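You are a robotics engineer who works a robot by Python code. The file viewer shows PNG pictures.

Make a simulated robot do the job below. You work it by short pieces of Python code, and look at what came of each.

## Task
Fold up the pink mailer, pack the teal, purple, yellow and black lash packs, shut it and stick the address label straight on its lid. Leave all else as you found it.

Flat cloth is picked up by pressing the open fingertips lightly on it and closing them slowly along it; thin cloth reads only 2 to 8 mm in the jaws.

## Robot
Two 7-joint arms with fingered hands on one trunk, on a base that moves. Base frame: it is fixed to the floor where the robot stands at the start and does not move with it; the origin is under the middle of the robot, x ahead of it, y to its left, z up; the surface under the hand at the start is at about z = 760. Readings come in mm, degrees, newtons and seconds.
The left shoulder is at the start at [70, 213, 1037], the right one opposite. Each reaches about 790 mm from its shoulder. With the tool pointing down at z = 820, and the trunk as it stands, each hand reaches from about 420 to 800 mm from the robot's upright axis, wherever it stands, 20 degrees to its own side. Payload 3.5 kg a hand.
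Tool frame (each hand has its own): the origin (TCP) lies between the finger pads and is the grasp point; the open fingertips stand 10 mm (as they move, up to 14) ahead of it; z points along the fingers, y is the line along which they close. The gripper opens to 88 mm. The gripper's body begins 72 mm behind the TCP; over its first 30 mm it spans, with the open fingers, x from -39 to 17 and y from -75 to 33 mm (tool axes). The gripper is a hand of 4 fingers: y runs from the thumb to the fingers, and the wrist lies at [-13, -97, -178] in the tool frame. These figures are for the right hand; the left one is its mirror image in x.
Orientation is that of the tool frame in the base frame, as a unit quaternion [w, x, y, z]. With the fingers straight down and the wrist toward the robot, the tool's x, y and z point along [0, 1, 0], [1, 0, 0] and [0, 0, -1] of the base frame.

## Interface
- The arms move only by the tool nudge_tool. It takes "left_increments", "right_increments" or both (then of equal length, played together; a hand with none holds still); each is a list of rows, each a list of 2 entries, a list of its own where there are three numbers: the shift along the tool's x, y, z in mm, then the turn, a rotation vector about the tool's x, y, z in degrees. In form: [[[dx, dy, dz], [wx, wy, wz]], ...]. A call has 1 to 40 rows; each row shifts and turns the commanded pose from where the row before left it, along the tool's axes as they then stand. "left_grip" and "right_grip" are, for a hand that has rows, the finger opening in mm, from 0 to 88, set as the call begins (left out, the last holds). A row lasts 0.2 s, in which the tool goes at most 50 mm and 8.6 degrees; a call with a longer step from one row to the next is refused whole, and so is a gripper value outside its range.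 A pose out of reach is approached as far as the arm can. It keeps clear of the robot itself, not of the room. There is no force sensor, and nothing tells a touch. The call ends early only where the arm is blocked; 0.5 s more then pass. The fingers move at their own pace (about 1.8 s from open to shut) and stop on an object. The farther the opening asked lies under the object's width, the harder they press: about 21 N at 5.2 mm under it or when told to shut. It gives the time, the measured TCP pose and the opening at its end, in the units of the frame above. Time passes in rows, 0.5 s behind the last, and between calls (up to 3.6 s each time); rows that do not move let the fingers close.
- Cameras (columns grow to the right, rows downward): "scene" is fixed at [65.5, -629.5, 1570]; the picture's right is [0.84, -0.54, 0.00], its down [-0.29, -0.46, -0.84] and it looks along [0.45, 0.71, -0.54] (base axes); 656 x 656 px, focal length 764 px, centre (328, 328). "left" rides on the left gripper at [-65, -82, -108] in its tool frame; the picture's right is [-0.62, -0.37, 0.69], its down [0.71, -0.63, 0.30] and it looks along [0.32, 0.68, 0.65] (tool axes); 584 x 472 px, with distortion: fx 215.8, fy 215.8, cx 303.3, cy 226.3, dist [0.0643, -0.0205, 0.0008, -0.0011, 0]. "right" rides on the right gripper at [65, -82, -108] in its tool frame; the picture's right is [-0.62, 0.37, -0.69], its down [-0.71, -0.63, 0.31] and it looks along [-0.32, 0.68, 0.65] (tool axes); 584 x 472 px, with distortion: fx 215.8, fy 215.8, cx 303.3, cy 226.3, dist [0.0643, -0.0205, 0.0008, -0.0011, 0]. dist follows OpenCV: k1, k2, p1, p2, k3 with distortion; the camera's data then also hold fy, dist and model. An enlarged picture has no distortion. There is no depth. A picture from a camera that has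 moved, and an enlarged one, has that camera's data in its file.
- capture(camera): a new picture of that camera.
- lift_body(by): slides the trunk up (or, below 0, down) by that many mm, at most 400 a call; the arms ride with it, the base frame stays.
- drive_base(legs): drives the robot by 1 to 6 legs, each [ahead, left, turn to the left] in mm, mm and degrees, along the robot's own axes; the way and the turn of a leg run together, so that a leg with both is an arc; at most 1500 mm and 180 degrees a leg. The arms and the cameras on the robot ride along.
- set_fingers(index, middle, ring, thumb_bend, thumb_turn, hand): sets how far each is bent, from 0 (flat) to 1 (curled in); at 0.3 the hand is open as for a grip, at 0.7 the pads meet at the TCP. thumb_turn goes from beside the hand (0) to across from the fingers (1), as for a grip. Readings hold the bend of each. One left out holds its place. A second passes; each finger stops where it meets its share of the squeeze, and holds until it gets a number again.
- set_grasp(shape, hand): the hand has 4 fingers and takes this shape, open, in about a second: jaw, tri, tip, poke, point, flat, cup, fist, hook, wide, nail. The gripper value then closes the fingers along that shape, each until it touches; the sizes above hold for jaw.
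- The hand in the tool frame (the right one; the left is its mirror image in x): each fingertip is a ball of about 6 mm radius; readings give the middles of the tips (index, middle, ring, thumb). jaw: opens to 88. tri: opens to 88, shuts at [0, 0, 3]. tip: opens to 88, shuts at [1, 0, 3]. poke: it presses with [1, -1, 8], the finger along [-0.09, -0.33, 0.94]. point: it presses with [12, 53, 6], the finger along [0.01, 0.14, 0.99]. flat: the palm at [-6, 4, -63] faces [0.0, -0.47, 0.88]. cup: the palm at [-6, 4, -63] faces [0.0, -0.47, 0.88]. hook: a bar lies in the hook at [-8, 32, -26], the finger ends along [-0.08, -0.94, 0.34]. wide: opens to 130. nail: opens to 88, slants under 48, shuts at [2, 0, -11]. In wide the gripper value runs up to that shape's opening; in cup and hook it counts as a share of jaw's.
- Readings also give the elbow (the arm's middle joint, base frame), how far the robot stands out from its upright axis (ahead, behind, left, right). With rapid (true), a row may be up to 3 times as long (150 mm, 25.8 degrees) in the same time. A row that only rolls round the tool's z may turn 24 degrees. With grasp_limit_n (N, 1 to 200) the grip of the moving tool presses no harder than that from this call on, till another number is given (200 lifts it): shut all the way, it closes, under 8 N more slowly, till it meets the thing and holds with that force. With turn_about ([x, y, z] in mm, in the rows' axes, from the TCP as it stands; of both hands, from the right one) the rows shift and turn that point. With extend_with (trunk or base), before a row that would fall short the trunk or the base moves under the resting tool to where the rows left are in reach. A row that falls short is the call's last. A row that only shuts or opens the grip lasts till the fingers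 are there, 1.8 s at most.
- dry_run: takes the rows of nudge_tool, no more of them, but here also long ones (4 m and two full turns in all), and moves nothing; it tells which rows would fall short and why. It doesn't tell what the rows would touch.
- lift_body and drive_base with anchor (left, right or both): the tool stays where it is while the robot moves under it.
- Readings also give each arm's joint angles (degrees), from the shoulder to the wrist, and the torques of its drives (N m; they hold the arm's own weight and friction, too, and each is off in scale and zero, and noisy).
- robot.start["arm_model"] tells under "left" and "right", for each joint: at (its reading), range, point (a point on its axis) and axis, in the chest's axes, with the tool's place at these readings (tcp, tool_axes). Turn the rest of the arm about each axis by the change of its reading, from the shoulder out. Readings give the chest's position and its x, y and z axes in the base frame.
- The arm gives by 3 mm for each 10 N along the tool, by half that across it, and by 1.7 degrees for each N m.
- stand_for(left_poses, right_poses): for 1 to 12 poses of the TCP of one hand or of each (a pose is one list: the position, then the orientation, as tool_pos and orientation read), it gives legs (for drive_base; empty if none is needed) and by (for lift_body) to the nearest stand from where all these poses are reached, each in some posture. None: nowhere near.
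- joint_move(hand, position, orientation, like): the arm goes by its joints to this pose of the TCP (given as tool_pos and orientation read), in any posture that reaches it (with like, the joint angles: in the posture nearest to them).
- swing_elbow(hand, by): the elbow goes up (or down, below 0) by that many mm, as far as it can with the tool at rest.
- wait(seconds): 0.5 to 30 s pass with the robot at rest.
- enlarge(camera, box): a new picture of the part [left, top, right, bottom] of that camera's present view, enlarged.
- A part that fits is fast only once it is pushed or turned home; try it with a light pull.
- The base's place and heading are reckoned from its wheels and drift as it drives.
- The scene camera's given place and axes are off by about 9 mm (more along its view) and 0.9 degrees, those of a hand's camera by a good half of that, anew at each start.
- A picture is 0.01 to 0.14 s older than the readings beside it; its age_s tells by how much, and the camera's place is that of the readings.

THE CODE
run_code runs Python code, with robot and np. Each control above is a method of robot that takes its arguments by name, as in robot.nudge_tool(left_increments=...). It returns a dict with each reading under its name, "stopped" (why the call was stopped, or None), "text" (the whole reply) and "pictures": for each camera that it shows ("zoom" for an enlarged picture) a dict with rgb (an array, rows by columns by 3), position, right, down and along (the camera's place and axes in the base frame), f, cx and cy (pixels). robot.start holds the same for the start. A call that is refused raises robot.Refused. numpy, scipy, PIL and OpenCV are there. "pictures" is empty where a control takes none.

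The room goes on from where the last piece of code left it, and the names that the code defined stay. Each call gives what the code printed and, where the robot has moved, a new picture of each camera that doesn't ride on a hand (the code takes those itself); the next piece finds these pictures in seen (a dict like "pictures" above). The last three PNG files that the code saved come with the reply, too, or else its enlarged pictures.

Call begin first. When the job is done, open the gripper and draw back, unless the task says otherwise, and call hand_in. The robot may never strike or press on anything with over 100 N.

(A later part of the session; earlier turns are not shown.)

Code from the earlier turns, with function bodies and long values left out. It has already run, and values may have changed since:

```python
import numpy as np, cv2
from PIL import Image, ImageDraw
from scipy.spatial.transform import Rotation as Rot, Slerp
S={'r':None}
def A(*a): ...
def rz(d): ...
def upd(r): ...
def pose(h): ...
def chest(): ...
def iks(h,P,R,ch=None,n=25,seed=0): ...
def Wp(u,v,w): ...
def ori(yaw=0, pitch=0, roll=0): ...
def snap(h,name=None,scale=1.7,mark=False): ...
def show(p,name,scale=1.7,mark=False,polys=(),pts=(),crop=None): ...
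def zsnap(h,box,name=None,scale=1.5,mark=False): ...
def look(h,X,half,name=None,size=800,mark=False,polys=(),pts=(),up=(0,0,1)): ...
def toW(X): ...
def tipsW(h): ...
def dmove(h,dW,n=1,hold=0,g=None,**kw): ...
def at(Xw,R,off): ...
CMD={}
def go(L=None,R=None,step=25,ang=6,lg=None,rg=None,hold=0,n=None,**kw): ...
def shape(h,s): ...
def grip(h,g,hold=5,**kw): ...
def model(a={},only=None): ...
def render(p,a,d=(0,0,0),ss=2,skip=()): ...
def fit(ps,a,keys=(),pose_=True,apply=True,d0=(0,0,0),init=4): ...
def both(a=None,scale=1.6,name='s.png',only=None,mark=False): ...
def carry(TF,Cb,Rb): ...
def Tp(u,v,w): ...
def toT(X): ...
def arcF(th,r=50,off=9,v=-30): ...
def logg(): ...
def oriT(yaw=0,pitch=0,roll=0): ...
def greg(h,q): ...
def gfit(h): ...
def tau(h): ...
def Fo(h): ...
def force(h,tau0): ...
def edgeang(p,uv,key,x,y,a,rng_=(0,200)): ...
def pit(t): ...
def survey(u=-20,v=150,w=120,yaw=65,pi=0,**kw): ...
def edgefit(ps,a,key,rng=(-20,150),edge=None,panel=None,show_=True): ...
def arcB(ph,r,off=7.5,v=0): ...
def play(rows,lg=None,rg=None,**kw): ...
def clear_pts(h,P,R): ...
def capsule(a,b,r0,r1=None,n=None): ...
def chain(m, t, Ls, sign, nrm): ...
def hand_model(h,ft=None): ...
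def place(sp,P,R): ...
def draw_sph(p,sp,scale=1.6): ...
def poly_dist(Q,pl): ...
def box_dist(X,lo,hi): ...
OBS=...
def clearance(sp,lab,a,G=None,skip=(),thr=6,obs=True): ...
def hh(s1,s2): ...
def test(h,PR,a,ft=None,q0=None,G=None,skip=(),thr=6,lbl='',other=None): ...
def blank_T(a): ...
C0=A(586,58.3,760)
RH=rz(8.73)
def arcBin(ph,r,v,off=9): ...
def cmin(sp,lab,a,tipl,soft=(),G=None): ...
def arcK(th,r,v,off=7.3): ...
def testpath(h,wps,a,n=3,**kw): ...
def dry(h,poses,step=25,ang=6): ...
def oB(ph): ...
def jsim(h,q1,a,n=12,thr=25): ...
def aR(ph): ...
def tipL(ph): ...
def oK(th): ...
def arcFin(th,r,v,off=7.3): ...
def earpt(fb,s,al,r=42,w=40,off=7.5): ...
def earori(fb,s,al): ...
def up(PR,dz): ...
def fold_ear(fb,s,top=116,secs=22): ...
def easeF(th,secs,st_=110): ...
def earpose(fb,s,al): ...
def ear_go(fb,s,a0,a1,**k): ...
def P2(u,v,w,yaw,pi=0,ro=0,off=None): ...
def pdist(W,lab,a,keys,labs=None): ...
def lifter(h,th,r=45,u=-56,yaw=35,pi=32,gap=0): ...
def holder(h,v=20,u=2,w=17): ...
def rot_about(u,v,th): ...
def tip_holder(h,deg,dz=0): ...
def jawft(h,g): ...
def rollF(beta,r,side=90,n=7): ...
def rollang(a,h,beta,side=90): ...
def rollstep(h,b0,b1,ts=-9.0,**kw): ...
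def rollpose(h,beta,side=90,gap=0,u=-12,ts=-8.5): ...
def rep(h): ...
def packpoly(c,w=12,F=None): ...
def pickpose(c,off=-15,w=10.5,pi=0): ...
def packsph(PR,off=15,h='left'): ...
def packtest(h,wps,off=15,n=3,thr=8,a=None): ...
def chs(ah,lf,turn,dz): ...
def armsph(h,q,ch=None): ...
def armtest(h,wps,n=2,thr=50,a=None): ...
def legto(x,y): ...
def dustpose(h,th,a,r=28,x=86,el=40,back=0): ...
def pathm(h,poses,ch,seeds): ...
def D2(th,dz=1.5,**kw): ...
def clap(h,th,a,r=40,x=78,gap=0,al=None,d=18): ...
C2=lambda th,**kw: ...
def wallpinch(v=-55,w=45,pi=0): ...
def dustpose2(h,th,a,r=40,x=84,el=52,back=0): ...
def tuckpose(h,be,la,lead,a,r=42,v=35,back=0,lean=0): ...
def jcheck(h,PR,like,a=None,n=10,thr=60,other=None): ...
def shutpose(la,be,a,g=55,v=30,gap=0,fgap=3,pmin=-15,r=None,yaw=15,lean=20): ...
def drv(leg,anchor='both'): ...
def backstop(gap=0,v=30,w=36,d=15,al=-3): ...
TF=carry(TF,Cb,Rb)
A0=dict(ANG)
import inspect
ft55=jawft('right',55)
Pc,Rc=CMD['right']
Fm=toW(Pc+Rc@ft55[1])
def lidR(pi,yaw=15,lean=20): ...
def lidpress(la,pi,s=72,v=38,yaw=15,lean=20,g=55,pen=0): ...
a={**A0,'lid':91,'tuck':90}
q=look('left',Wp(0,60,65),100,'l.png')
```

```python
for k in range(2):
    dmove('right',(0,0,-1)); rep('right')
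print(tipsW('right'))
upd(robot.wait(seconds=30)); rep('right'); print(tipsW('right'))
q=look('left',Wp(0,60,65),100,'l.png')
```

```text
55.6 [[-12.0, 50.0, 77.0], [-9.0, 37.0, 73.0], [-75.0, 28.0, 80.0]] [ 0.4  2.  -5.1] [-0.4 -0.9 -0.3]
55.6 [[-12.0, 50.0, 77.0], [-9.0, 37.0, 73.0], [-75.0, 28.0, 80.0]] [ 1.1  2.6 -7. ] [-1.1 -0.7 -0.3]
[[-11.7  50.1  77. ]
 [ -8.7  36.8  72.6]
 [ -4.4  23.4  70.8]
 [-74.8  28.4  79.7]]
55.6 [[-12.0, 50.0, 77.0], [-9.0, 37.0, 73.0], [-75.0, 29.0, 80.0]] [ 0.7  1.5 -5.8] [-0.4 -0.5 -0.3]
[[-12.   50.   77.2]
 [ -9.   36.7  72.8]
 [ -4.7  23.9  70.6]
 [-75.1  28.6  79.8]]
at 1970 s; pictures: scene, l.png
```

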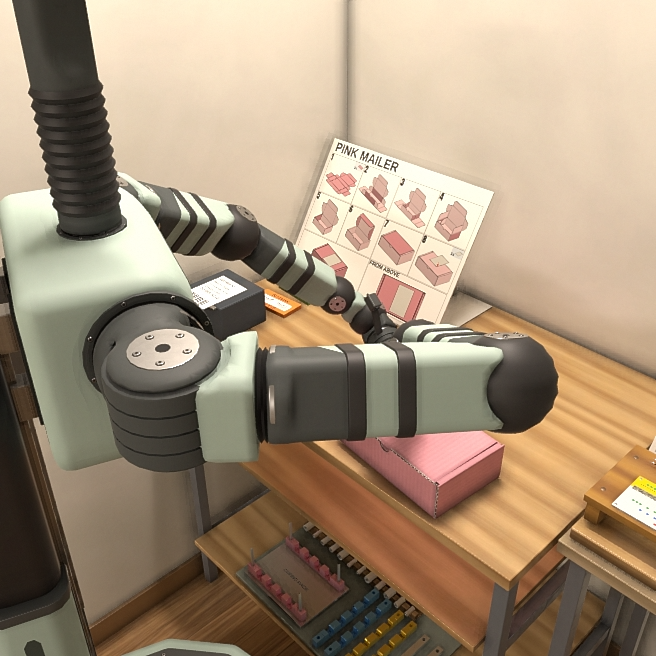

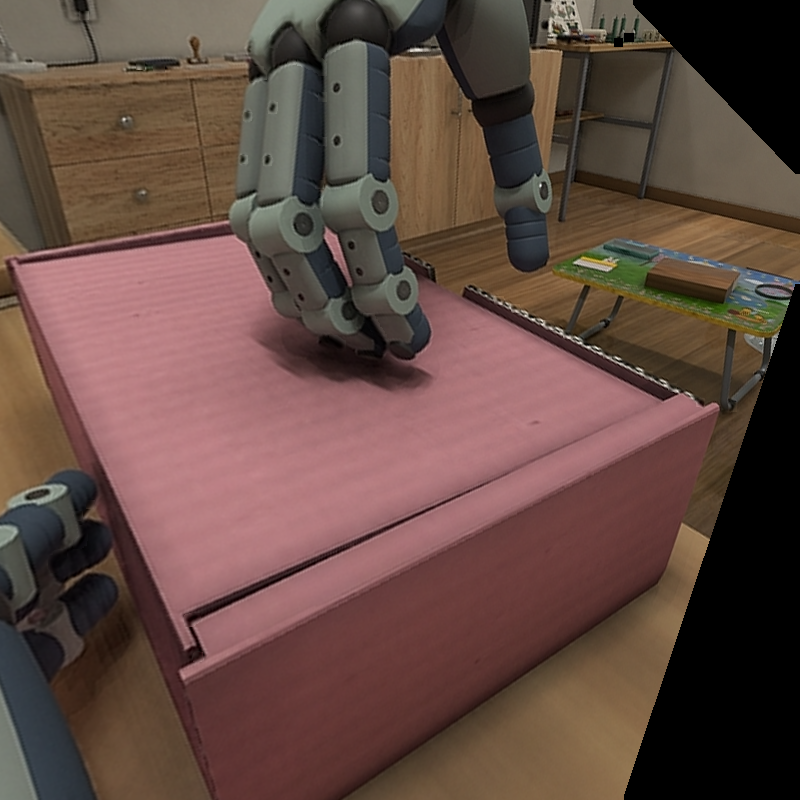

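```python
for k in range(4):
    dmove('right',(0,0,2)); rep('right')
q1=look('left',Wp(0,60,65),100,'l1.png')
go(R=up(CMD['right'],30),step=8)
upd(robot.wait(seconds=5))
q=look('left',Wp(0,60,65),100,'l.png')
q=look('right',Wp(-30,0,65),140,'r.png')
```

```text
55.6 [[-12.0, 50.0, 77.0], [-9.0, 37.0, 73.0], [-75.0, 28.0, 80.0]] [ 0.4 -0.5 -2.4] [-0.1 -0.3 -0.5]
55.6 [[-12.0, 48.0, 78.0], [-9.0, 35.0, 74.0], [-75.0, 26.0, 81.0]] [-1.1 -1.5  2.1] [ 0.  -0.5 -0.4]
55.6 [[-13.0, 51.0, 81.0], [-10.0, 37.0, 76.0], [-76.0, 29.0, 84.0]] [ 0.1  0.1 -0.7] [-0.5 -1.1 -0.3]
55.6 [[-13.0, 51.0, 84.0], [-10.0, 37.0, 79.0], [-76.0, 29.0, 87.0]] [-0.6 -1.   0.9] [-0.5 -0.6 -0.3]
at 1978 s; pictures: scene, l1.png, l.png, r.png
```

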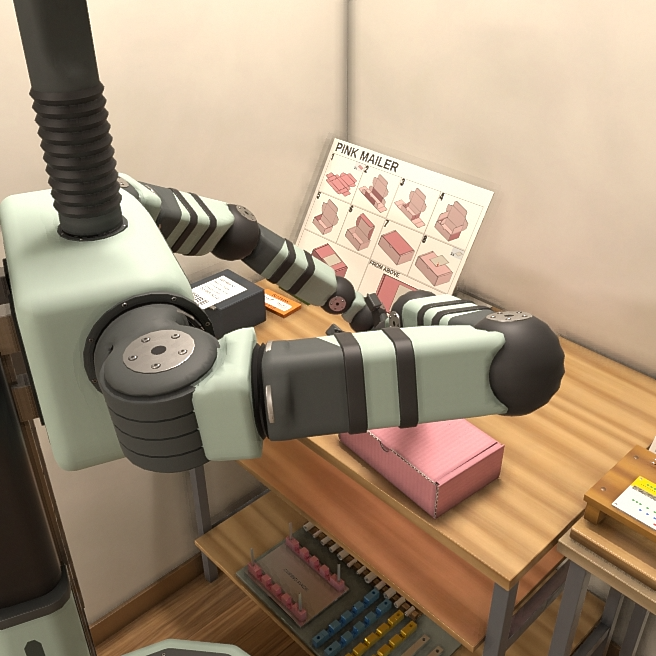

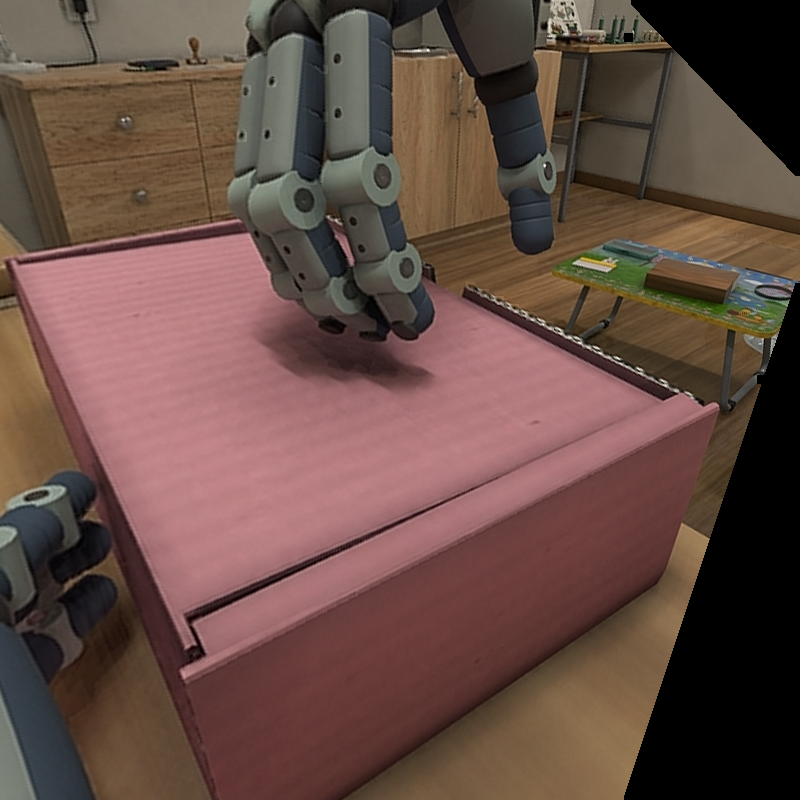

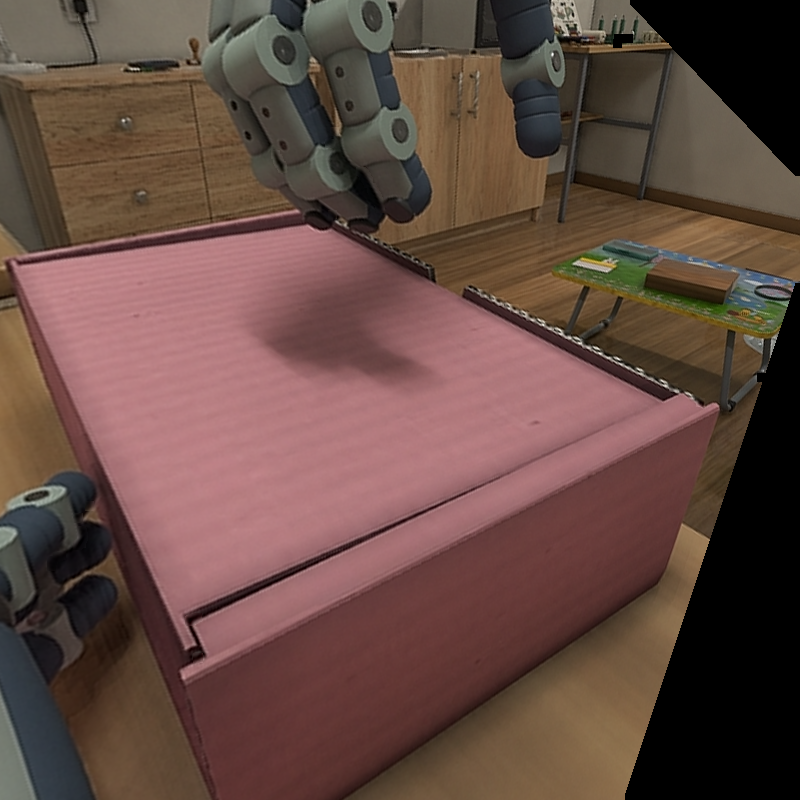

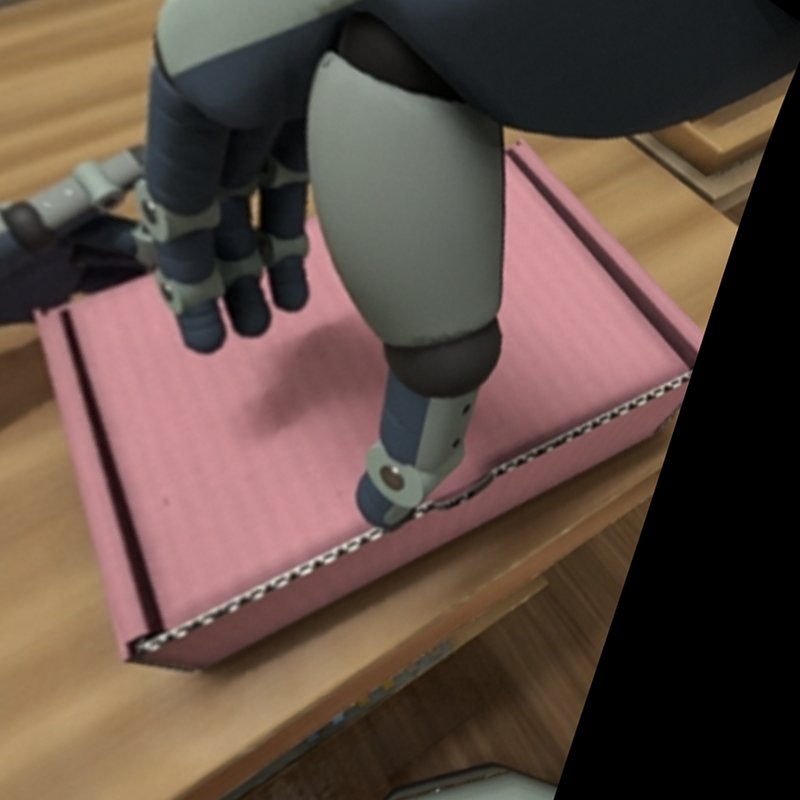

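```python
ANG={**A0,'lid':93,'tuck':88}
go(L=backstop(18),step=8)
go(L=up(backstop(25),110),R=up(CMD['right'],60),step=15)
print(S['r']['left_joint angles'],toT(S['r']['left_elbow']))
q=look('scene',Tp(-40,505,80),130,'sc.png')
```

```text
[73.9, 43.4, 76.3, 67.1, 5.3, -59.5, -25.5] [-92.  389.  342.4]
at 1981 s; pictures: scene, sc.png
```

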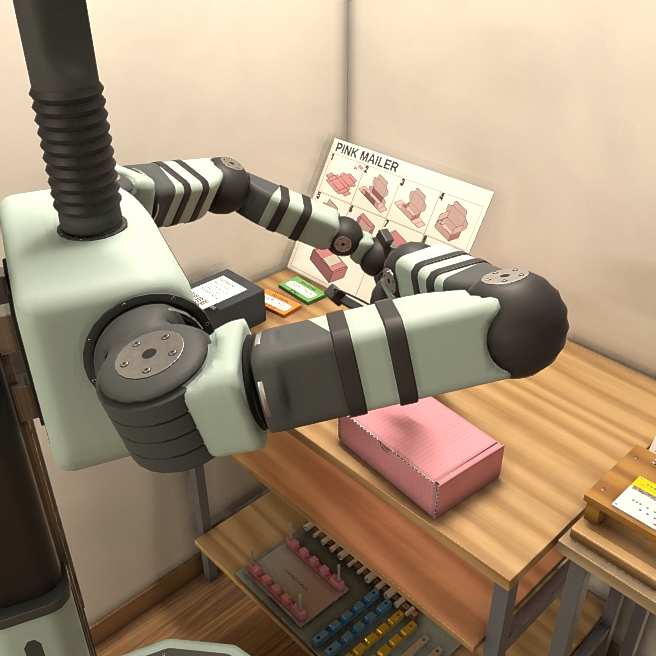

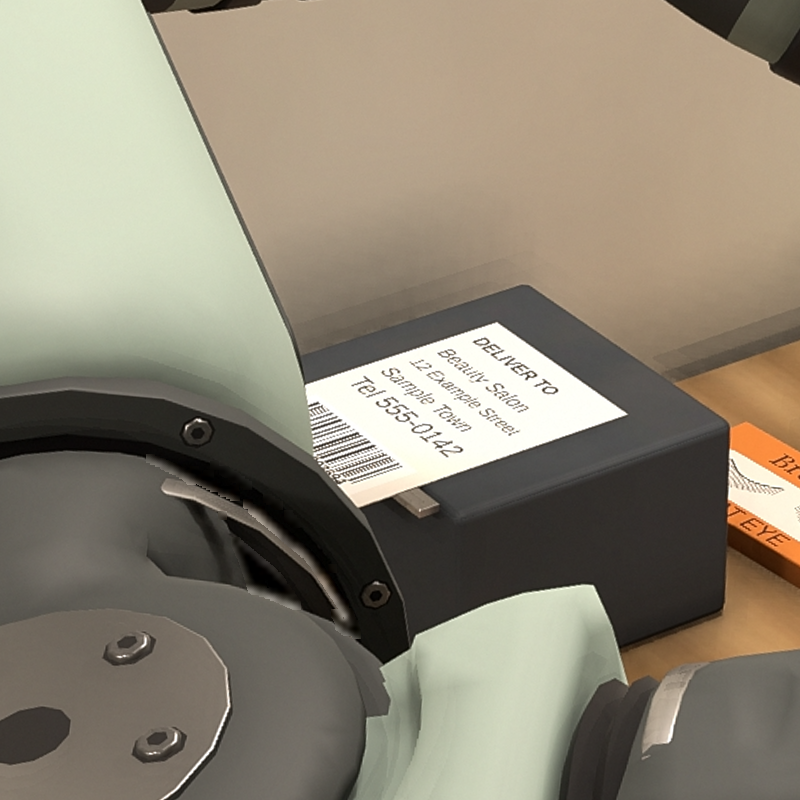

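```python
print('TF',TF[0],np.degrees(np.arctan2(TF[1][1,0],TF[1][0,0])))
print(OBS)
Rp=(Wp(-40,-150,200),ori(30,10,0))
armtest('right',[Rp],n=3)
L1=(Tp(-30,200,230),oriT(-45,20,0)); L2=(Tp(-100,380,220),oriT(-5,5,0))
armtest('left',[L1,L2],n=4)
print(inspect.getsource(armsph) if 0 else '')
am=robot.start['arm_model']['left']; print(am)
```

```text
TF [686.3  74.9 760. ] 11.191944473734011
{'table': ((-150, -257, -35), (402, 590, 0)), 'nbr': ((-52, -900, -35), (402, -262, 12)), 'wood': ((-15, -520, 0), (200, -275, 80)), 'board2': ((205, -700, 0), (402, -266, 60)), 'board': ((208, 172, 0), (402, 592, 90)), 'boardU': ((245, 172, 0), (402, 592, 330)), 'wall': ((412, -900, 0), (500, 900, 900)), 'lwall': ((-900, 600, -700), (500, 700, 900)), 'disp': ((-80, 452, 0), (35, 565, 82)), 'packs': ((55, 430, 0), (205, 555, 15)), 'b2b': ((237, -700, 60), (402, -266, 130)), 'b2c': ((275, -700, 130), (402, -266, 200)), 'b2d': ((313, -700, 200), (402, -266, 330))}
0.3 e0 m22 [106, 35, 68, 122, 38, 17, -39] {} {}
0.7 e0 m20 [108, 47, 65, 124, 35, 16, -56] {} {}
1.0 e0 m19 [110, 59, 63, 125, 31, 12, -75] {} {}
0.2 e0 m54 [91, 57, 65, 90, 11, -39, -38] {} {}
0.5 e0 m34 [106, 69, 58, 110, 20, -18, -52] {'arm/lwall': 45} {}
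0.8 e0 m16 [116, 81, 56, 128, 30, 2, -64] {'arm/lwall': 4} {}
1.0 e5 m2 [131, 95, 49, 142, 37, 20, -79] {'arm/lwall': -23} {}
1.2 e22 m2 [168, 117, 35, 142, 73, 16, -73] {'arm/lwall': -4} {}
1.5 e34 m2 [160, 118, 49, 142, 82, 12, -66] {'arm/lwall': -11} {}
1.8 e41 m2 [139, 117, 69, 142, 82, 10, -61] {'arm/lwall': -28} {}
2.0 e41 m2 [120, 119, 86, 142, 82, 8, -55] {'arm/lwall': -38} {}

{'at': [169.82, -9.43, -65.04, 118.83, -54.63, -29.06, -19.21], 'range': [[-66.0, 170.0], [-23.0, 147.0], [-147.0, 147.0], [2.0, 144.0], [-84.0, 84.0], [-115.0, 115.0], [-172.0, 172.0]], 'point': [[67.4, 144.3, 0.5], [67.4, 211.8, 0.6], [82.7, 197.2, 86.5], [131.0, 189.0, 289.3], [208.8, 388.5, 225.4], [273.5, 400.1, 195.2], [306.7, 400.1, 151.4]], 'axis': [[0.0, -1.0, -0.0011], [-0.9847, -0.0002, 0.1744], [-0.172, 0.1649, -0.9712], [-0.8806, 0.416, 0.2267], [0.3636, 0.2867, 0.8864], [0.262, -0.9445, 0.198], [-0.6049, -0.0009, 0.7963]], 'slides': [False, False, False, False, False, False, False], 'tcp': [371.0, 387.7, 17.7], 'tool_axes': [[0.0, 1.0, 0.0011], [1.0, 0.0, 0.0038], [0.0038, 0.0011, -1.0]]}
at 1981 s; pictures: none, as the robot has not moved
```

```python
go(R=Rp,step=20)
c,Cm=chest(); print(toT(c), np.degrees(np.arctan2(Cm[1,0],Cm[0,0])))
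print({k:v for k,v in S['r'].items() if k not in('text','pictures')})
```

```text
[-497.9  115.5  415.9] -8.632470802419865
{'stopped': None, 't': 1984.4, 'left_tool_pos': [701.1, 125.6, 925.0], 'left_orientation': [0.185, 0.667, 0.366, -0.622], 'left_grip_width': 35.7, 'left_shape': 'fingers', 'left_bend': [0.31, 0.3, 0.3, 0.34, 0.18], 'left_fingertips': [[-5.6, 49.7, 3.5], [10.0, 49.6, 2.7], [22.2, 50.1, 0.1], [-34.0, 47.3, -38.5]], 'left_joint angles': [74.8, 43.1, 73.4, 66.9, 0.7, -59.6, -22.4], 'left_joint torques': [14.55, 1.21, 5.19, 0.44, -1.01, -0.17, 0.01], 'left_elbow': [517.7, 439.7, 1108.1], 'right_tool_pos': [618.6, -104.4, 960.1], 'right_orientation': [0.039, 0.45, 0.889, 0.076], 'right_grip_width': 55.6, 'right_shape': 'jaw', 'right_bend': [0.45, 0.45, 0.45, 0.44, 0.99], 'right_fingertips': [[5.1, 32.7, 3.4], [-9.2, 32.5, 2.9], [-22.6, 34.3, 0.2], [0.0, -33.8, 3.5]], 'right_joint angles': [109.9, 58.1, 63.2, 124.7, 31.5, 12.1, -74.3], 'right_joint torques': [14.94, -2.95, 7.38, 0.03, -0.86, 0.14, 0.23], 'right_elbow': [341.8, -390.2, 1221.5], "right joints allow a turn about the tool's z of": [260.0, -160.0], 'trunk travel left (down, up)': [-739.0, 101.0], 'robot x, y, heading': [171.8, 92.1, -8.4], 'stands out': [593.0, 265.0, 463.0, 520.0], 'chest position': [175.5, 91.6, 1175.9], 'chest axes': [[0.9887, -0.1501, -0.0034], [0.1501, 0.9887, -0.0001], [0.0034, -0.0004, 1.0]]}
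at 1984 s; pictures: scene
```

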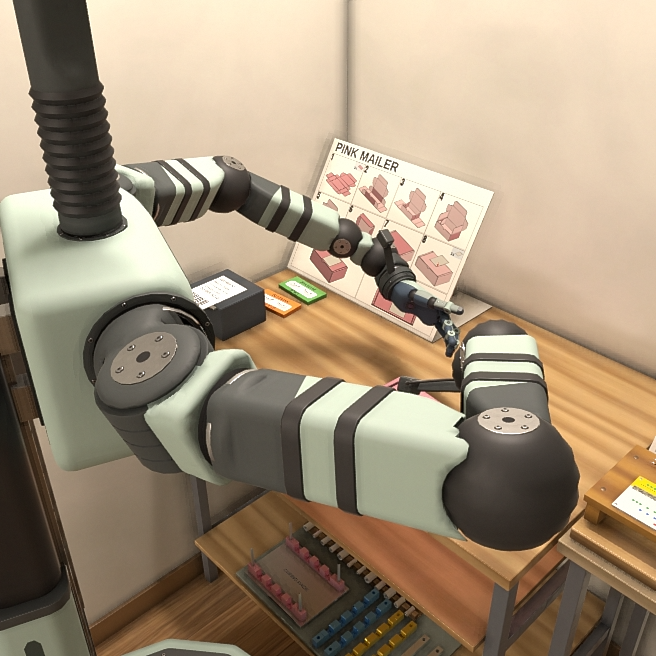

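```python
def chT(u,v,w,th): return (Tp(u,v,w),TF[1]@rz(th))
def evalpose(h,PR,ch,n=12):
    o=iks(h,*PR,ch,n=n); return [(round(m),np.round(q).astype(int).tolist(),toT(e).round().tolist()) for m,q,e in o[:2]]
for (u,v,w,th) in [(-720,200,416,0),(-720,200,300,0),(-780,200,300,0),(-720,120,300,0),(-720,120,416,0),(-780,150,250,0),(-700,150,300,20)]:
    ch=chT(u,v,w,th); print((u,v,w,th))
    for yaw,pi in [(0,85),(20,85),(0,70)]:
        print('   ',yaw,pi,evalpose('left',(Tp(-95,505,80),oriT(yaw,pi,0)),ch))
```

```text
(-720, 200, 416, 0)
    0 85 [(21, [54, 15, -8, 23, -46, 93, -30], [-440.0, 490.0, 225.0]), (13, [63, 9, -2, 42, 14, 102, 22], [-406.0, 458.0, 258.0])]
    20 85 [(14, [59, 11, 6, 36, -39, 101, -42], [-419.0, 465.0, 242.0]), (12, [64, 10, 16, 45, 9, 103, -2], [-402.0, 455.0, 265.0])]
    0 70 [(20, [30, 33, 106, 52, -64, -5, -111], [-512.0, 549.0, 195.0]), (18, [77, 6, -8, 67, 12, 97, 22], [-373.0, 449.0, 325.0])]
(-720, 200, 300, 0)
    0 85 [(14, [32, 39, 111, 66, -70, -8, -119], [-511.0, 575.0, 98.0]), (13, [33, 39, 109, 66, -71, -7, -118], [-508.0, 576.0, 100.0])]
    20 85 [(8, [29, 27, 121, 66, -76, -2, -141], [-505.0, 523.0, 69.0]), (7, [30, 27, 119, 65, -77, -1, -140], [-502.0, 525.0, 71.0])]
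    0 70 [(27, [35, 51, 108, 87, -57, 9, -124], [-527.0, 625.0, 137.0]), (17, [49, 52, 85, 84, -67, 17, -117], [-500.0, 628.0, 166.0])]
(-780, 200, 300, 0)
    0 85 [(19, [41, 26, 114, 41, -65, -15, -110], [-523.0, 518.0, 99.0]), (17, [85, 7, -7, 60, 11, 98, 21], [-424.0, 453.0, 248.0])]
    20 85 [(21, [75, 14, 6, 45, -63, 93, -67], [-442.0, 482.0, 201.0]), (16, [86, 12, 14, 62, 7, 99, -8], [-426.0, 468.0, 252.0])]
    0 70 [(34, [43, 43, 108, 70, -50, 6, -118], [-546.0, 592.0, 134.0]), (26, [53, 44, 88, 67, -58, 14, -109], [-528.0, 595.0, 159.0])]
(-720, 120, 300, 0)
    0 85 [(14, [33, 42, 113, 54, -70, -13, -105], [-514.0, 510.0, 109.0]), (8, [39, 43, 98, 50, -76, -4, -98], [-500.0, 510.0, 120.0])]
    20 85 [(8, [91, 20, 4, 76, 7, 107, 3], [-374.0, 430.0, 276.0]), (7, [33, 36, 113, 58, -77, 3, -125], [-503.0, 483.0, 94.0])]
    0 70 [(30, [35, 57, 109, 78, -54, 3, -112], [-540.0, 566.0, 157.0]), (20, [51, 58, 82, 75, -64, 11, -103], [-515.0, 568.0, 185.0])]
(-720, 120, 416, 0)
    0 85 [(20, [53, 17, -6, 22, 3, 92, 21], [-444.0, 422.0, 226.0]), (9, [47, 16, -5, 11, 18, 86, 34], [-465.0, 415.0, 202.0])]
    20 85 [(19, [51, 19, 12, 21, -38, 89, -35], [-451.0, 421.0, 218.0]), (18, [61, 16, 10, 37, 0, 97, -2], [-418.0, 410.0, 253.0])]
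    0 70 [(22, [73, 13, -17, 57, 4, 93, 26], [-387.0, 405.0, 307.0]), (21, [31, 34, 110, 36, -63, -15, -98], [-509.0, 473.0, 199.0])]
(-780, 150, 250, 0)
    0 85 [(24, [43, 38, 114, 54, -60, -11, -110], [-536.0, 525.0, 77.0]), (18, [93, 10, -14, 66, 11, 97, 28], [-422.0, 418.0, 238.0])]
    20 85 [(18, [96, 16, 7, 71, 8, 97, -2], [-427.0, 441.0, 251.0]), (14, [44, 31, 113, 54, -70, 6, -128], [-520.0, 489.0, 65.0])]
    0 70 [(36, [45, 52, 111, 75, -43, 7, -114], [-561.0, 578.0, 115.0]), (32, [59, 53, 87, 73, -52, 14, -104], [-543.0, 581.0, 147.0])]
(-700, 150, 300, 20)
    0 85 [(27, [43, 15, 112, 41, -57, -25, -113], [-531.0, 490.0, 95.0]), (24, [44, 14, 108, 39, -60, -23, -110], [-527.0, 489.0, 98.0])]
    20 85 [(18, [41, 6, 115, 41, -66, -13, -130], [-521.0, 448.0, 85.0]), (17, [86, -5, 9, 61, 9, 98, -1], [-425.0, 443.0, 252.0])]
    0 70 [(42, [47, 31, 105, 69, -42, -2, -120], [-563.0, 559.0, 123.0]), (34, [54, 31, 90, 67, -50, 3, -112], [-549.0, 566.0, 143.0])]
at 1984 s; pictures: none, as the robot has not moved
```

```python
def supT(yaw,down,roll=0): return oriT(yaw,90-down,0)@rz(180+roll)
for (u,v,w,th) in [(-720,200,416,0),(-660,200,416,0),(-660,120,416,0),(-720,120,416,0),(-660,160,350,0),(-650,150,416,20),(-650,150,416,-20)]:
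    ch=chT(u,v,w,th); print((u,v,w,th))
    for yaw,dn in [(0,0),(20,0),(0,15)]:
        print('   ',yaw,dn,evalpose('left',(Tp(-95,505,80),supT(yaw,dn)),ch))
```

```text
(-720, 200, 416, 0)
    0 0 [(54, [73, 53, 69, 90, 4, 34, 104], [-467.0, 633.0, 350.0]), (52, [90, 46, 41, 90, -2, 34, 120], [-433.0, 610.0, 395.0])]
    20 0 [(28, [39, 43, 119, 88, 6, 59, 84], [-494.0, 596.0, 247.0]), (11, [102, 4, 5, 88, 22, 36, -161], [-359.0, 429.0, 451.0])]
    0 15 [(49, [88, 48, 61, 87, 28, 23, 123], [-437.0, 614.0, 394.0]), (48, [72, 51, 87, 86, 36, 28, 111], [-457.0, 625.0, 351.0])]
(-660, 200, 416, 0)
    0 0 [(40, [93, 52, 35, 104, -10, 42, 114], [-398.0, 635.0, 402.0]), (40, [78, 60, 57, 104, -5, 41, 103], [-430.0, 655.0, 367.0])]
    20 0 [(20, [25, 47, 127, 103, -9, 64, 70], [-485.0, 614.0, 228.0]), (18, [105, 4, 6, 102, 27, 47, -154], [-300.0, 429.0, 463.0])]
    0 15 [(42, [79, 59, 73, 102, 32, 33, 118], [-423.0, 651.0, 376.0]), (42, [87, 57, 62, 102, 28, 32, 122], [-413.0, 646.0, 394.0])]
(-660, 120, 416, 0)
    0 0 [(46, [83, 67, 50, 98, -8, 28, 101], [-459.0, 594.0, 382.0]), (46, [72, 69, 66, 98, -5, 27, 96], [-474.0, 599.0, 365.0])]
    20 0 [(44, [80, 60, 58, 100, 8, 51, 123], [-427.0, 574.0, 372.0]), (44, [64, 63, 79, 100, 7, 52, 112], [-451.0, 582.0, 342.0])]
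    0 15 [(48, [69, 68, 86, 96, 30, 23, 105], [-467.0, 596.0, 366.0]), (48, [88, 66, 60, 96, 23, 21, 111], [-450.0, 591.0, 397.0])]
(-720, 120, 416, 0)
    0 0 [(60, [77, 59, 61, 84, -1, 22, 104], [-486.0, 572.0, 365.0]), (60, [73, 60, 69, 84, 1, 22, 101], [-493.0, 574.0, 356.0])]
    20 0 [(54, [59, 54, 93, 85, 13, 46, 107], [-485.0, 555.0, 317.0]), (46, [79, 51, 63, 85, 14, 43, 126], [-454.0, 546.0, 364.0])]
    0 15 [(56, [80, 57, 73, 80, 28, 15, 108], [-474.0, 565.0, 376.0]), (54, [76, 58, 80, 80, 30, 16, 105], [-478.0, 566.0, 367.0])]
(-660, 160, 350, 0)
    0 0 [(34, [75, 73, 77, 110, 12, 36, 101], [-483.0, 645.0, 315.0]), (34, [94, 70, 53, 110, 7, 36, 106], [-467.0, 640.0, 342.0])]
    20 0 [(34, [51, 62, 112, 110, 33, 62, 117], [-460.0, 619.0, 256.0]), (33, [87, 59, 68, 110, 34, 57, 139], [-420.0, 612.0, 330.0])]
    0 15 [(38, [98, 66, 63, 106, 38, 25, 121], [-447.0, 630.0, 357.0]), (37, [122, 52, 25, 107, 21, 20, 134], [-416.0, 597.0, 429.0])]
(-650, 150, 416, 20)
    0 0 [(58, [72, 39, 72, 86, 6, 28, 96], [-497.0, 605.0, 333.0]), (30, [44, 38, 117, 85, 17, 32, 69], [-542.0, 585.0, 247.0])]
    20 0 [(16, [32, 23, 131, 86, -3, 54, 51], [-540.0, 520.0, 189.0]), (8, [102, -13, 3, 85, 14, 35, -164], [-366.0, 405.0, 449.0])]
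    0 15 [(43, [65, 35, 100, 80, 41, 28, 95], [-488.0, 591.0, 313.0]), (43, [64, 35, 102, 80, 41, 29, 94], [-490.0, 591.0, 309.0])]
(-650, 150, 416, -20)
    0 0 [(34, [126, 73, -23, 110, -39, 36, 107], [-344.0, 568.0, 440.0]), (33, [4, 94, 114, 111, -26, 32, 96], [-402.0, 600.0, 413.0])]
    20 0 [(29, [85, 87, 41, 115, -13, 58, 113], [-382.0, 590.0, 392.0]), (29, [70, 87, 57, 115, -13, 57, 112], [-385.0, 592.0, 389.0])]
    0 15 [(32, [124, 110, 33, 112, 31, 30, 97], [-469.0, 611.0, 349.0]), (32, [116, 106, 37, 112, 27, 29, 100], [-459.0, 613.0, 368.0])]
at 1984 s; pictures: none, as the robot has not moved
```

```python
bh=6.54-11.19
for (u,v,w,th) in [(-650,0,416,0),(-680,0,416,0),(-650,-30,416,0),(-650,0,416,10),(-650,30,416,-10),(-650,0,460,0),(-680,30,380,0)]:
    ch=chT(u,v,w,th); print((u,v,w,th))
    for yaw in (0,12):
        print('  pick ',yaw,evalpose('left',(Tp(-95,505,80),supT(yaw,0)),ch))
        print('  place',yaw,evalpose('left',(Wp(-60,0,85),supT(yaw+bh,15)),ch))
    print('  right',evalpose('right',(Wp(30,0,75),ori(60,10,0)),ch))
```

```text
(-650, 0, 416, 0)
  pick  0 [(62, [84, 73, 47, 82, -11, 6, 100], [-480.0, 488.0, 386.0]), (62, [60, 76, 79, 82, -3, 6, 92], [-501.0, 492.0, 364.0])]
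  place 0 [(23, [27, 0, 122, 92, -48, 80, 7], [-436.0, 190.0, 160.0]), (14, [22, -9, 129, 88, -66, 72, -20], [-457.0, 143.0, 157.0])]
  pick  12 [(57, [81, 72, 53, 87, -6, 22, 107], [-476.0, 486.0, 382.0]), (57, [62, 75, 79, 87, -1, 22, 100], [-494.0, 489.0, 363.0])]
  place 12 [(22, [37, -1, 109, 84, -56, 87, 21], [-399.0, 182.0, 186.0]), (9, [34, -7, 113, 79, -75, 82, -1], [-411.0, 150.0, 183.0])]
  right [(42, [75, 19, 88, 56, 32, -7, -109], [-304.0, -280.0, 339.0]), (41, [78, 18, 79, 58, 26, -10, -102], [-301.0, -280.0, 353.0])]
(-680, 0, 416, 0)
  pick  0 [(69, [80, 69, 52, 75, -8, 4, 102], [-489.0, 478.0, 377.0]), (66, [61, 71, 81, 75, 0, 4, 93], [-508.0, 482.0, 355.0])]
  place 0 [(19, [28, -1, 128, 87, -30, 77, 17], [-458.0, 186.0, 165.0]), (9, [23, -14, 138, 82, -57, 68, -20], [-483.0, 123.0, 165.0])]
  pick  12 [(63, [77, 68, 59, 81, -2, 20, 108], [-486.0, 476.0, 374.0]), (63, [63, 70, 80, 81, 2, 20, 101], [-501.0, 480.0, 354.0])]
  place 12 [(11, [31, -12, 125, 73, -65, 74, -3], [-450.0, 126.0, 184.0]), (10, [31, -13, 126, 73, -66, 73, -4], [-452.0, 123.0, 184.0])]
  right [(33, [79, 10, 77, 41, 26, -19, -103], [-324.0, -239.0, 352.0]), (33, [79, 10, 76, 41, 25, -20, -102], [-324.0, -239.0, 352.0])]
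(-650, -30, 416, 0)
  pick  0 [(68, [82, 73, 47, 76, -12, 1, 102], [-480.0, 458.0, 383.0]), (66, [59, 76, 81, 76, -3, 0, 92], [-501.0, 462.0, 362.0])]
  place 0 [(22, [25, 6, 125, 98, -37, 81, 14], [-444.0, 191.0, 155.0]), (15, [20, -6, 132, 93, -66, 73, -23], [-464.0, 130.0, 150.0])]
  pick  12 [(62, [80, 73, 53, 82, -6, 16, 107], [-479.0, 457.0, 382.0]), (62, [60, 75, 81, 82, -1, 16, 100], [-497.0, 460.0, 362.0])]
  place 12 [(11, [34, 0, 112, 85, -73, 85, 2], [-408.0, 154.0, 179.0]), (10, [98, -9, 49, 89, 58, 28, -162], [-295.0, 113.0, 439.0])]
  right [(37, [75, 14, 88, 53, 32, -6, -107], [-300.0, -287.0, 339.0]), (37, [79, 14, 78, 55, 25, -9, -99], [-296.0, -287.0, 354.0])]
(-650, 0, 416, 10)
  pick  0 [(69, [79, 59, 57, 75, -5, 5, 99], [-498.0, 486.0, 368.0]), (69, [69, 61, 74, 75, 1, 5, 92], [-512.0, 488.0, 351.0])]
  place 0 [(22, [48, -1, 114, 81, 47, 72, 101], [-393.0, 230.0, 227.0]), (15, [28, -8, 121, 84, -31, 76, 16], [-462.0, 182.0, 169.0])]
  pick  12 [(64, [72, 59, 71, 80, 3, 21, 102], [-502.0, 484.0, 353.0]), (64, [76, 58, 64, 80, 1, 21, 105], [-495.0, 483.0, 362.0])]
  place 12 [(5, [30, -18, 117, 70, -60, 74, 2], [-453.0, 131.0, 189.0]), (2, [28, -21, 120, 69, -64, 70, -5], [-460.0, 118.0, 189.0])]
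  right [(60, [80, 37, 76, 74, 22, -4, -97], [-275.0, -306.0, 364.0]), (58, [84, 35, 67, 74, 17, -5, -92], [-271.0, -302.0, 380.0])]
(-650, 30, 416, -10)
  pick  0 [(52, [93, 88, 35, 92, -14, 11, 97], [-469.0, 512.0, 395.0]), (52, [57, 89, 73, 92, -13, 11, 96], [-473.0, 513.0, 392.0])]
  place 0 [(15, [30, 6, 117, 93, -69, 84, -1], [-389.0, 202.0, 167.0]), (10, [108, -13, 33, 98, 43, 25, -155], [-287.0, 99.0, 480.0])]
  pick  12 [(47, [88, 86, 41, 97, -11, 27, 105], [-458.0, 509.0, 394.0]), (47, [58, 87, 74, 97, -9, 27, 103], [-465.0, 510.0, 388.0])]
  place 12 [(14, [97, -9, 49, 88, 64, 25, -153], [-274.0, 112.0, 436.0]), (5, [105, -18, 35, 90, 53, 17, -144], [-297.0, 76.0, 467.0])]
  right [(24, [81, 1, 66, 39, 19, -25, -96], [-332.0, -221.0, 358.0]), (24, [82, 1, 62, 40, 16, -26, -92], [-331.0, -222.0, 361.0])]
(-650, 0, 460, 0)
  pick  0 [(70, [64, 69, 64, 74, -14, 4, 98], [-472.0, 478.0, 392.0]), (65, [73, 67, 48, 73, -19, 6, 104], [-458.0, 474.0, 403.0])]
  place 0 [(22, [22, 0, 125, 87, -37, 71, 14], [-456.0, 188.0, 193.0]), (14, [17, -8, 133, 85, -49, 66, -7], [-478.0, 150.0, 190.0])]
  pick  12 [(65, [66, 68, 62, 79, -11, 20, 106], [-464.0, 475.0, 394.0]), (63, [71, 67, 54, 79, -12, 21, 109], [-456.0, 473.0, 401.0])]
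  place 12 [(14, [25, -9, 122, 75, -62, 70, 4], [-446.0, 139.0, 208.0]), (13, [25, -10, 123, 74, -63, 69, 2], [-448.0, 136.0, 207.0])]
  right [(38, [71, 15, 85, 48, 27, -11, -111], [-307.0, -262.0, 362.0]), (38, [74, 15, 76, 50, 21, -13, -103], [-303.0, -262.0, 373.0])]
(-680, 30, 380, 0)
  pick  0 [(58, [88, 73, 52, 86, -1, 10, 100], [-503.0, 517.0, 360.0]), (57, [60, 75, 90, 86, 8, 11, 91], [-524.0, 520.0, 330.0])]
  place 0 [(17, [33, -6, 124, 84, -45, 82, 7], [-438.0, 186.0, 147.0]), (6, [30, -17, 132, 79, -68, 74, -23], [-457.0, 136.0, 151.0])]
  pick  12 [(53, [62, 73, 89, 91, 10, 27, 101], [-513.0, 516.0, 327.0]), (53, [85, 71, 59, 91, 5, 26, 109], [-495.0, 513.0, 355.0])]
  place 12 [(15, [41, -8, 114, 76, -49, 88, 23], [-413.0, 177.0, 171.0]), (7, [39, -16, 120, 68, -73, 80, -5], [-429.0, 135.0, 174.0])]
  right [(41, [83, 18, 77, 50, 29, -19, -102], [-325.0, -246.0, 340.0]), (40, [82, 17, 81, 49, 31, -18, -105], [-326.0, -245.0, 336.0])]
at 1984 s; pictures: none, as the robot has not moved
```

```python
ps=[snap('left'),snap('right')]
b=fit(ps,ANG,apply=False)
c,Cm=chest()
d=Cm.T@(Tp(-655,0,416)-c); print(d)
drv([float(d[0]),float(d[1]),0],anchor=None)
drv([0,0,19.6],anchor=None)
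ps=both(ANG,only=('lid','front','side'))
print(toT(pose('left')[0]),toT(pose('right')[0]))
```

```text
fit 5372 -> 4062 d [-0.2 -3.2 -1.1] {}
[-108.6 -162.    -0.3]
None [35.5, -51.3, -8.9] [-655.    3.  415.] elbows [-249.  275.  347.] [-585. -500.  462.]
None [37.6, -48.0, 9.9] [-655.    3.  415.] elbows [-358.  396.  345.] [-428. -451.  465.]
[-140.2  104.8  164.3] [-192.2 -133.5  200. ]
at 1988 s; pictures: scene, s.png
```

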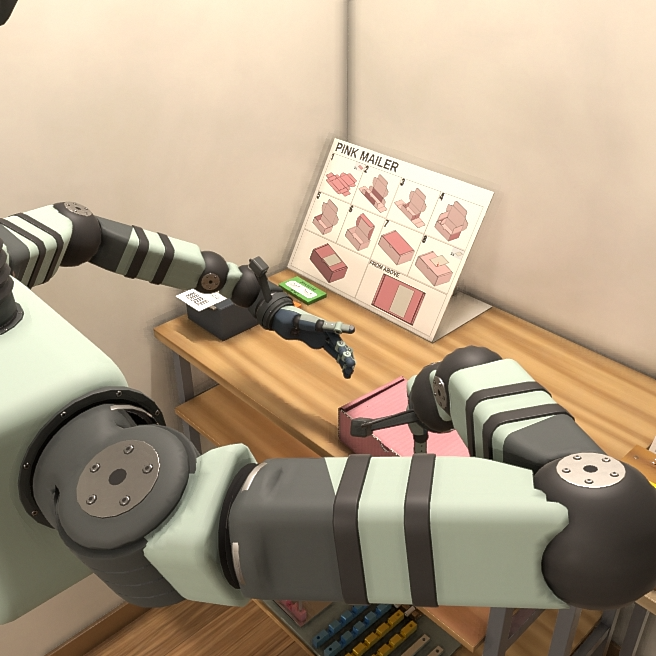

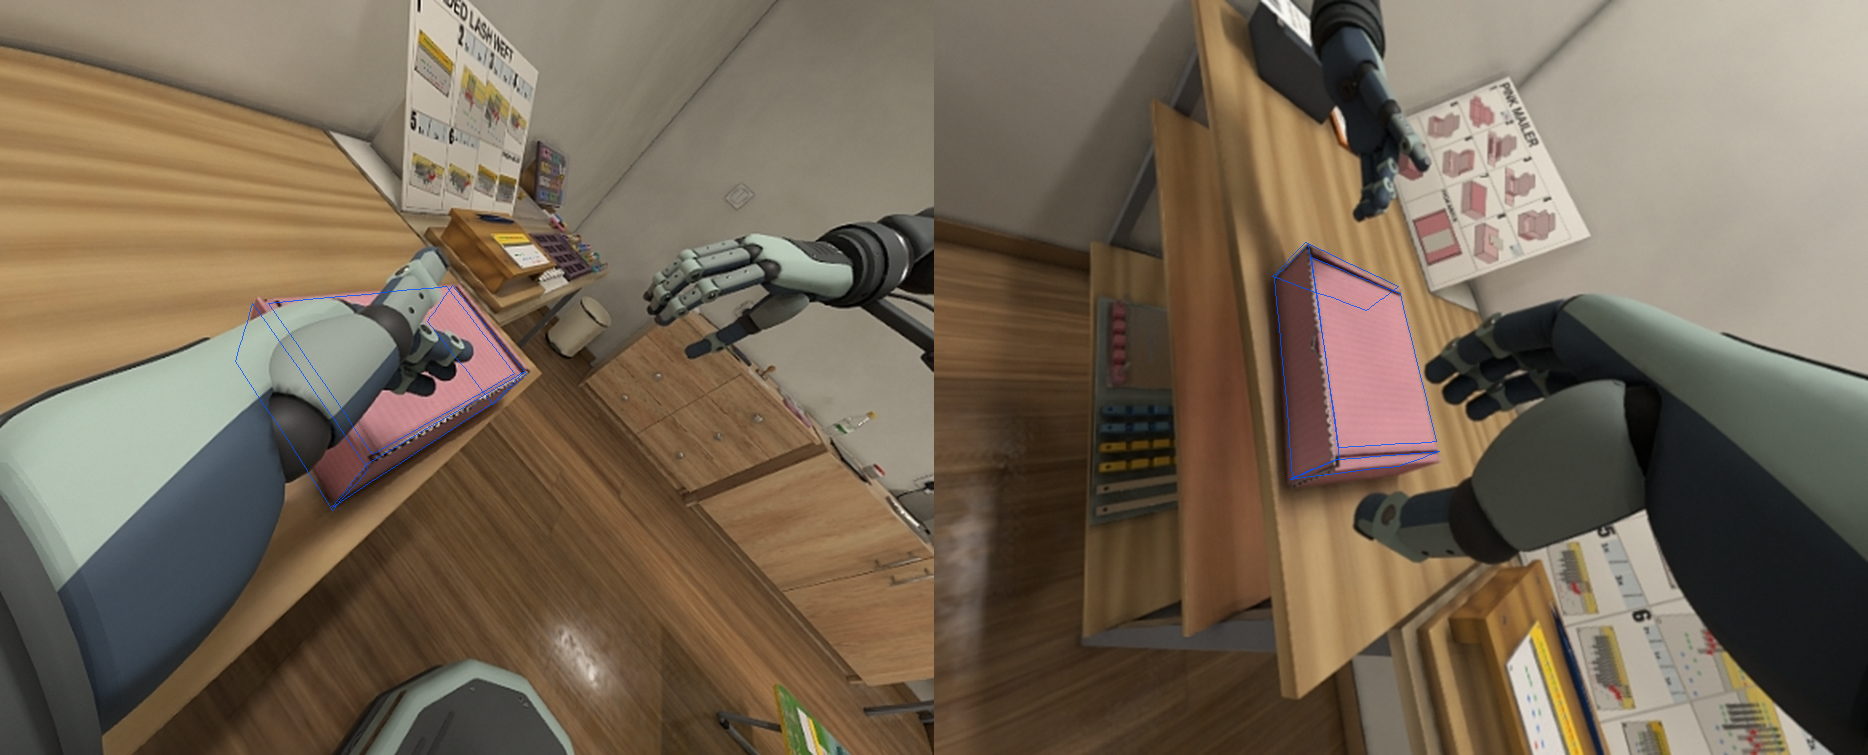

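```python
Cb,Rb=C0.copy(),RH.copy(); ANG=fit(ps,ANG); TF=carry(TF,Cb,Rb)
z=zsnap('scene',[300,215,470,345]); show(z,'b.png',1.5)
print(np.round(S['r']['left_joint angles']))
L1=(Tp(-170,330,200),oriT(-20,75,0)@rz(130))
Lv=(Tp(-190,480,150),supT(0,10))
R=CMD['left'][1]; print(TF[1].T@R); print(TF[1].T@L1[1]); print(TF[1].T@Lv[1])
armtest('left',[L1,Lv],n=5,thr=90)
```

```text
fit 4793 -> 4112 d [-0.1 -6.4 -1.5] {}
C0 [640.   41.5 760. ] heading 5.06
[ 75.  43.  73.  67.   1. -60. -22.]
[[-0.1  0.8 -0.6]
 [ 0.2 -0.5 -0.8]
 [-1.  -0.2 -0.2]]
[[-0.  -0.4  0.9]
 [-0.7 -0.7 -0.3]
 [ 0.7 -0.6 -0.3]]
[[-0.  -0.2  1. ]
 [-1.  -0.   0. ]
 [ 0.  -1.  -0.2]]
0.2 e0 m58 [62, 54, 89, 75, 4, -55, 2] {} {}
0.4 e0 m45 [49, 66, 102, 87, 4, -45, 31] {'arm/lwall': 81} {}
0.6 e0 m38 [41, 77, 109, 100, 3, -34, 64] {'arm/lwall': 57} {}
0.8 e0 m34 [42, 87, 113, 108, 12, -27, 97] {'arm/lwall': 46} {}
1.0 e0 m27 [49, 89, 120, 107, 33, -27, 128] {'arm/lwall': 44} {}
1.2 e0 m27 [48, 92, 120, 108, 34, -21, 122] {'arm/lwall': 43} {}
1.4 e0 m29 [47, 94, 118, 109, 33, -13, 116] {'arm/lwall': 43} {}
1.6 e0 m30 [46, 96, 117, 110, 31, -5, 110] {'arm/lwall': 43} {}
1.8 e0 m33 [44, 98, 114, 111, 26, 3, 104] {'arm/lwall': 43} {}
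2.0 e0 m33 [41, 98, 111, 111, 19, 11, 97] {'arm/lwall': 43} {}
at 1988 s; pictures: b.png
```

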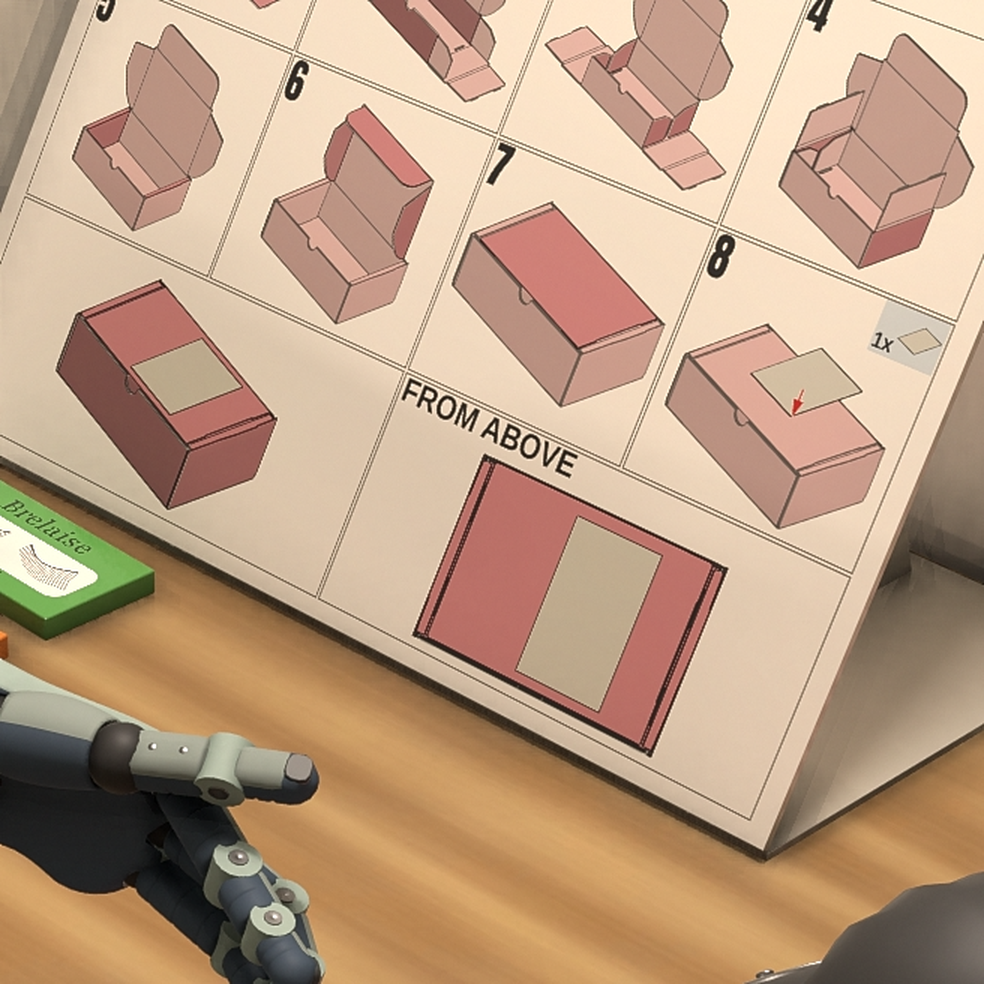

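```python
im=np.array(Image.open('b.png'))
Hm=cv2.getPerspectiveTransform(np.float32([(487,456),(727,567),(651,755),(414,634)]),np.float32([(109,68),(-109,68),(-109,-68),(109,-68)]))
print(cv2.perspectiveTransform(np.float32([[(578,517),(662,556),(599,712),(516,670)]]),Hm))
H2=np.array([[-3,0,400],[0,-3,280],[0,0,1]])@Hm
Image.fromarray(cv2.warpPerspective(im,H2,(800,560),flags=cv2.INTER_CUBIC)).save('b2.png')
shape('left','jaw'); grip('left',40)
L1=(Tp(-150,330,200),oriT(-20,75,0)@rz(130))
Lv=(Tp(-160,470,160),supT(0,10))
go(L=[L1],step=25,ang=7); print(toT(S['r']['left_elbow']),np.round(S['r']['left_joint angles']))
go(L=[Lv],step=20,ang=7); print(toT(S['r']['left_elbow']),np.round(S['r']['left_joint angles']))
p1=snap('left','l.png')
q=look('left',Tp(-40,505,80),120,'l2.png')
```

```text
[[[ 17.7  56.1]
  [-57.9  56.2]
  [-58.2 -58. ]
  [ 17.4 -58.1]]]
[-542.1  500.4  399.3] [ 62.  86. 109. 103.  35. -27. 127.]
[-577.3  504.1  414.2] [ 61.  93. 100. 108.  29.  13.  97.]
at 2000 s; pictures: scene, b2.png, l.png, l2.png
```

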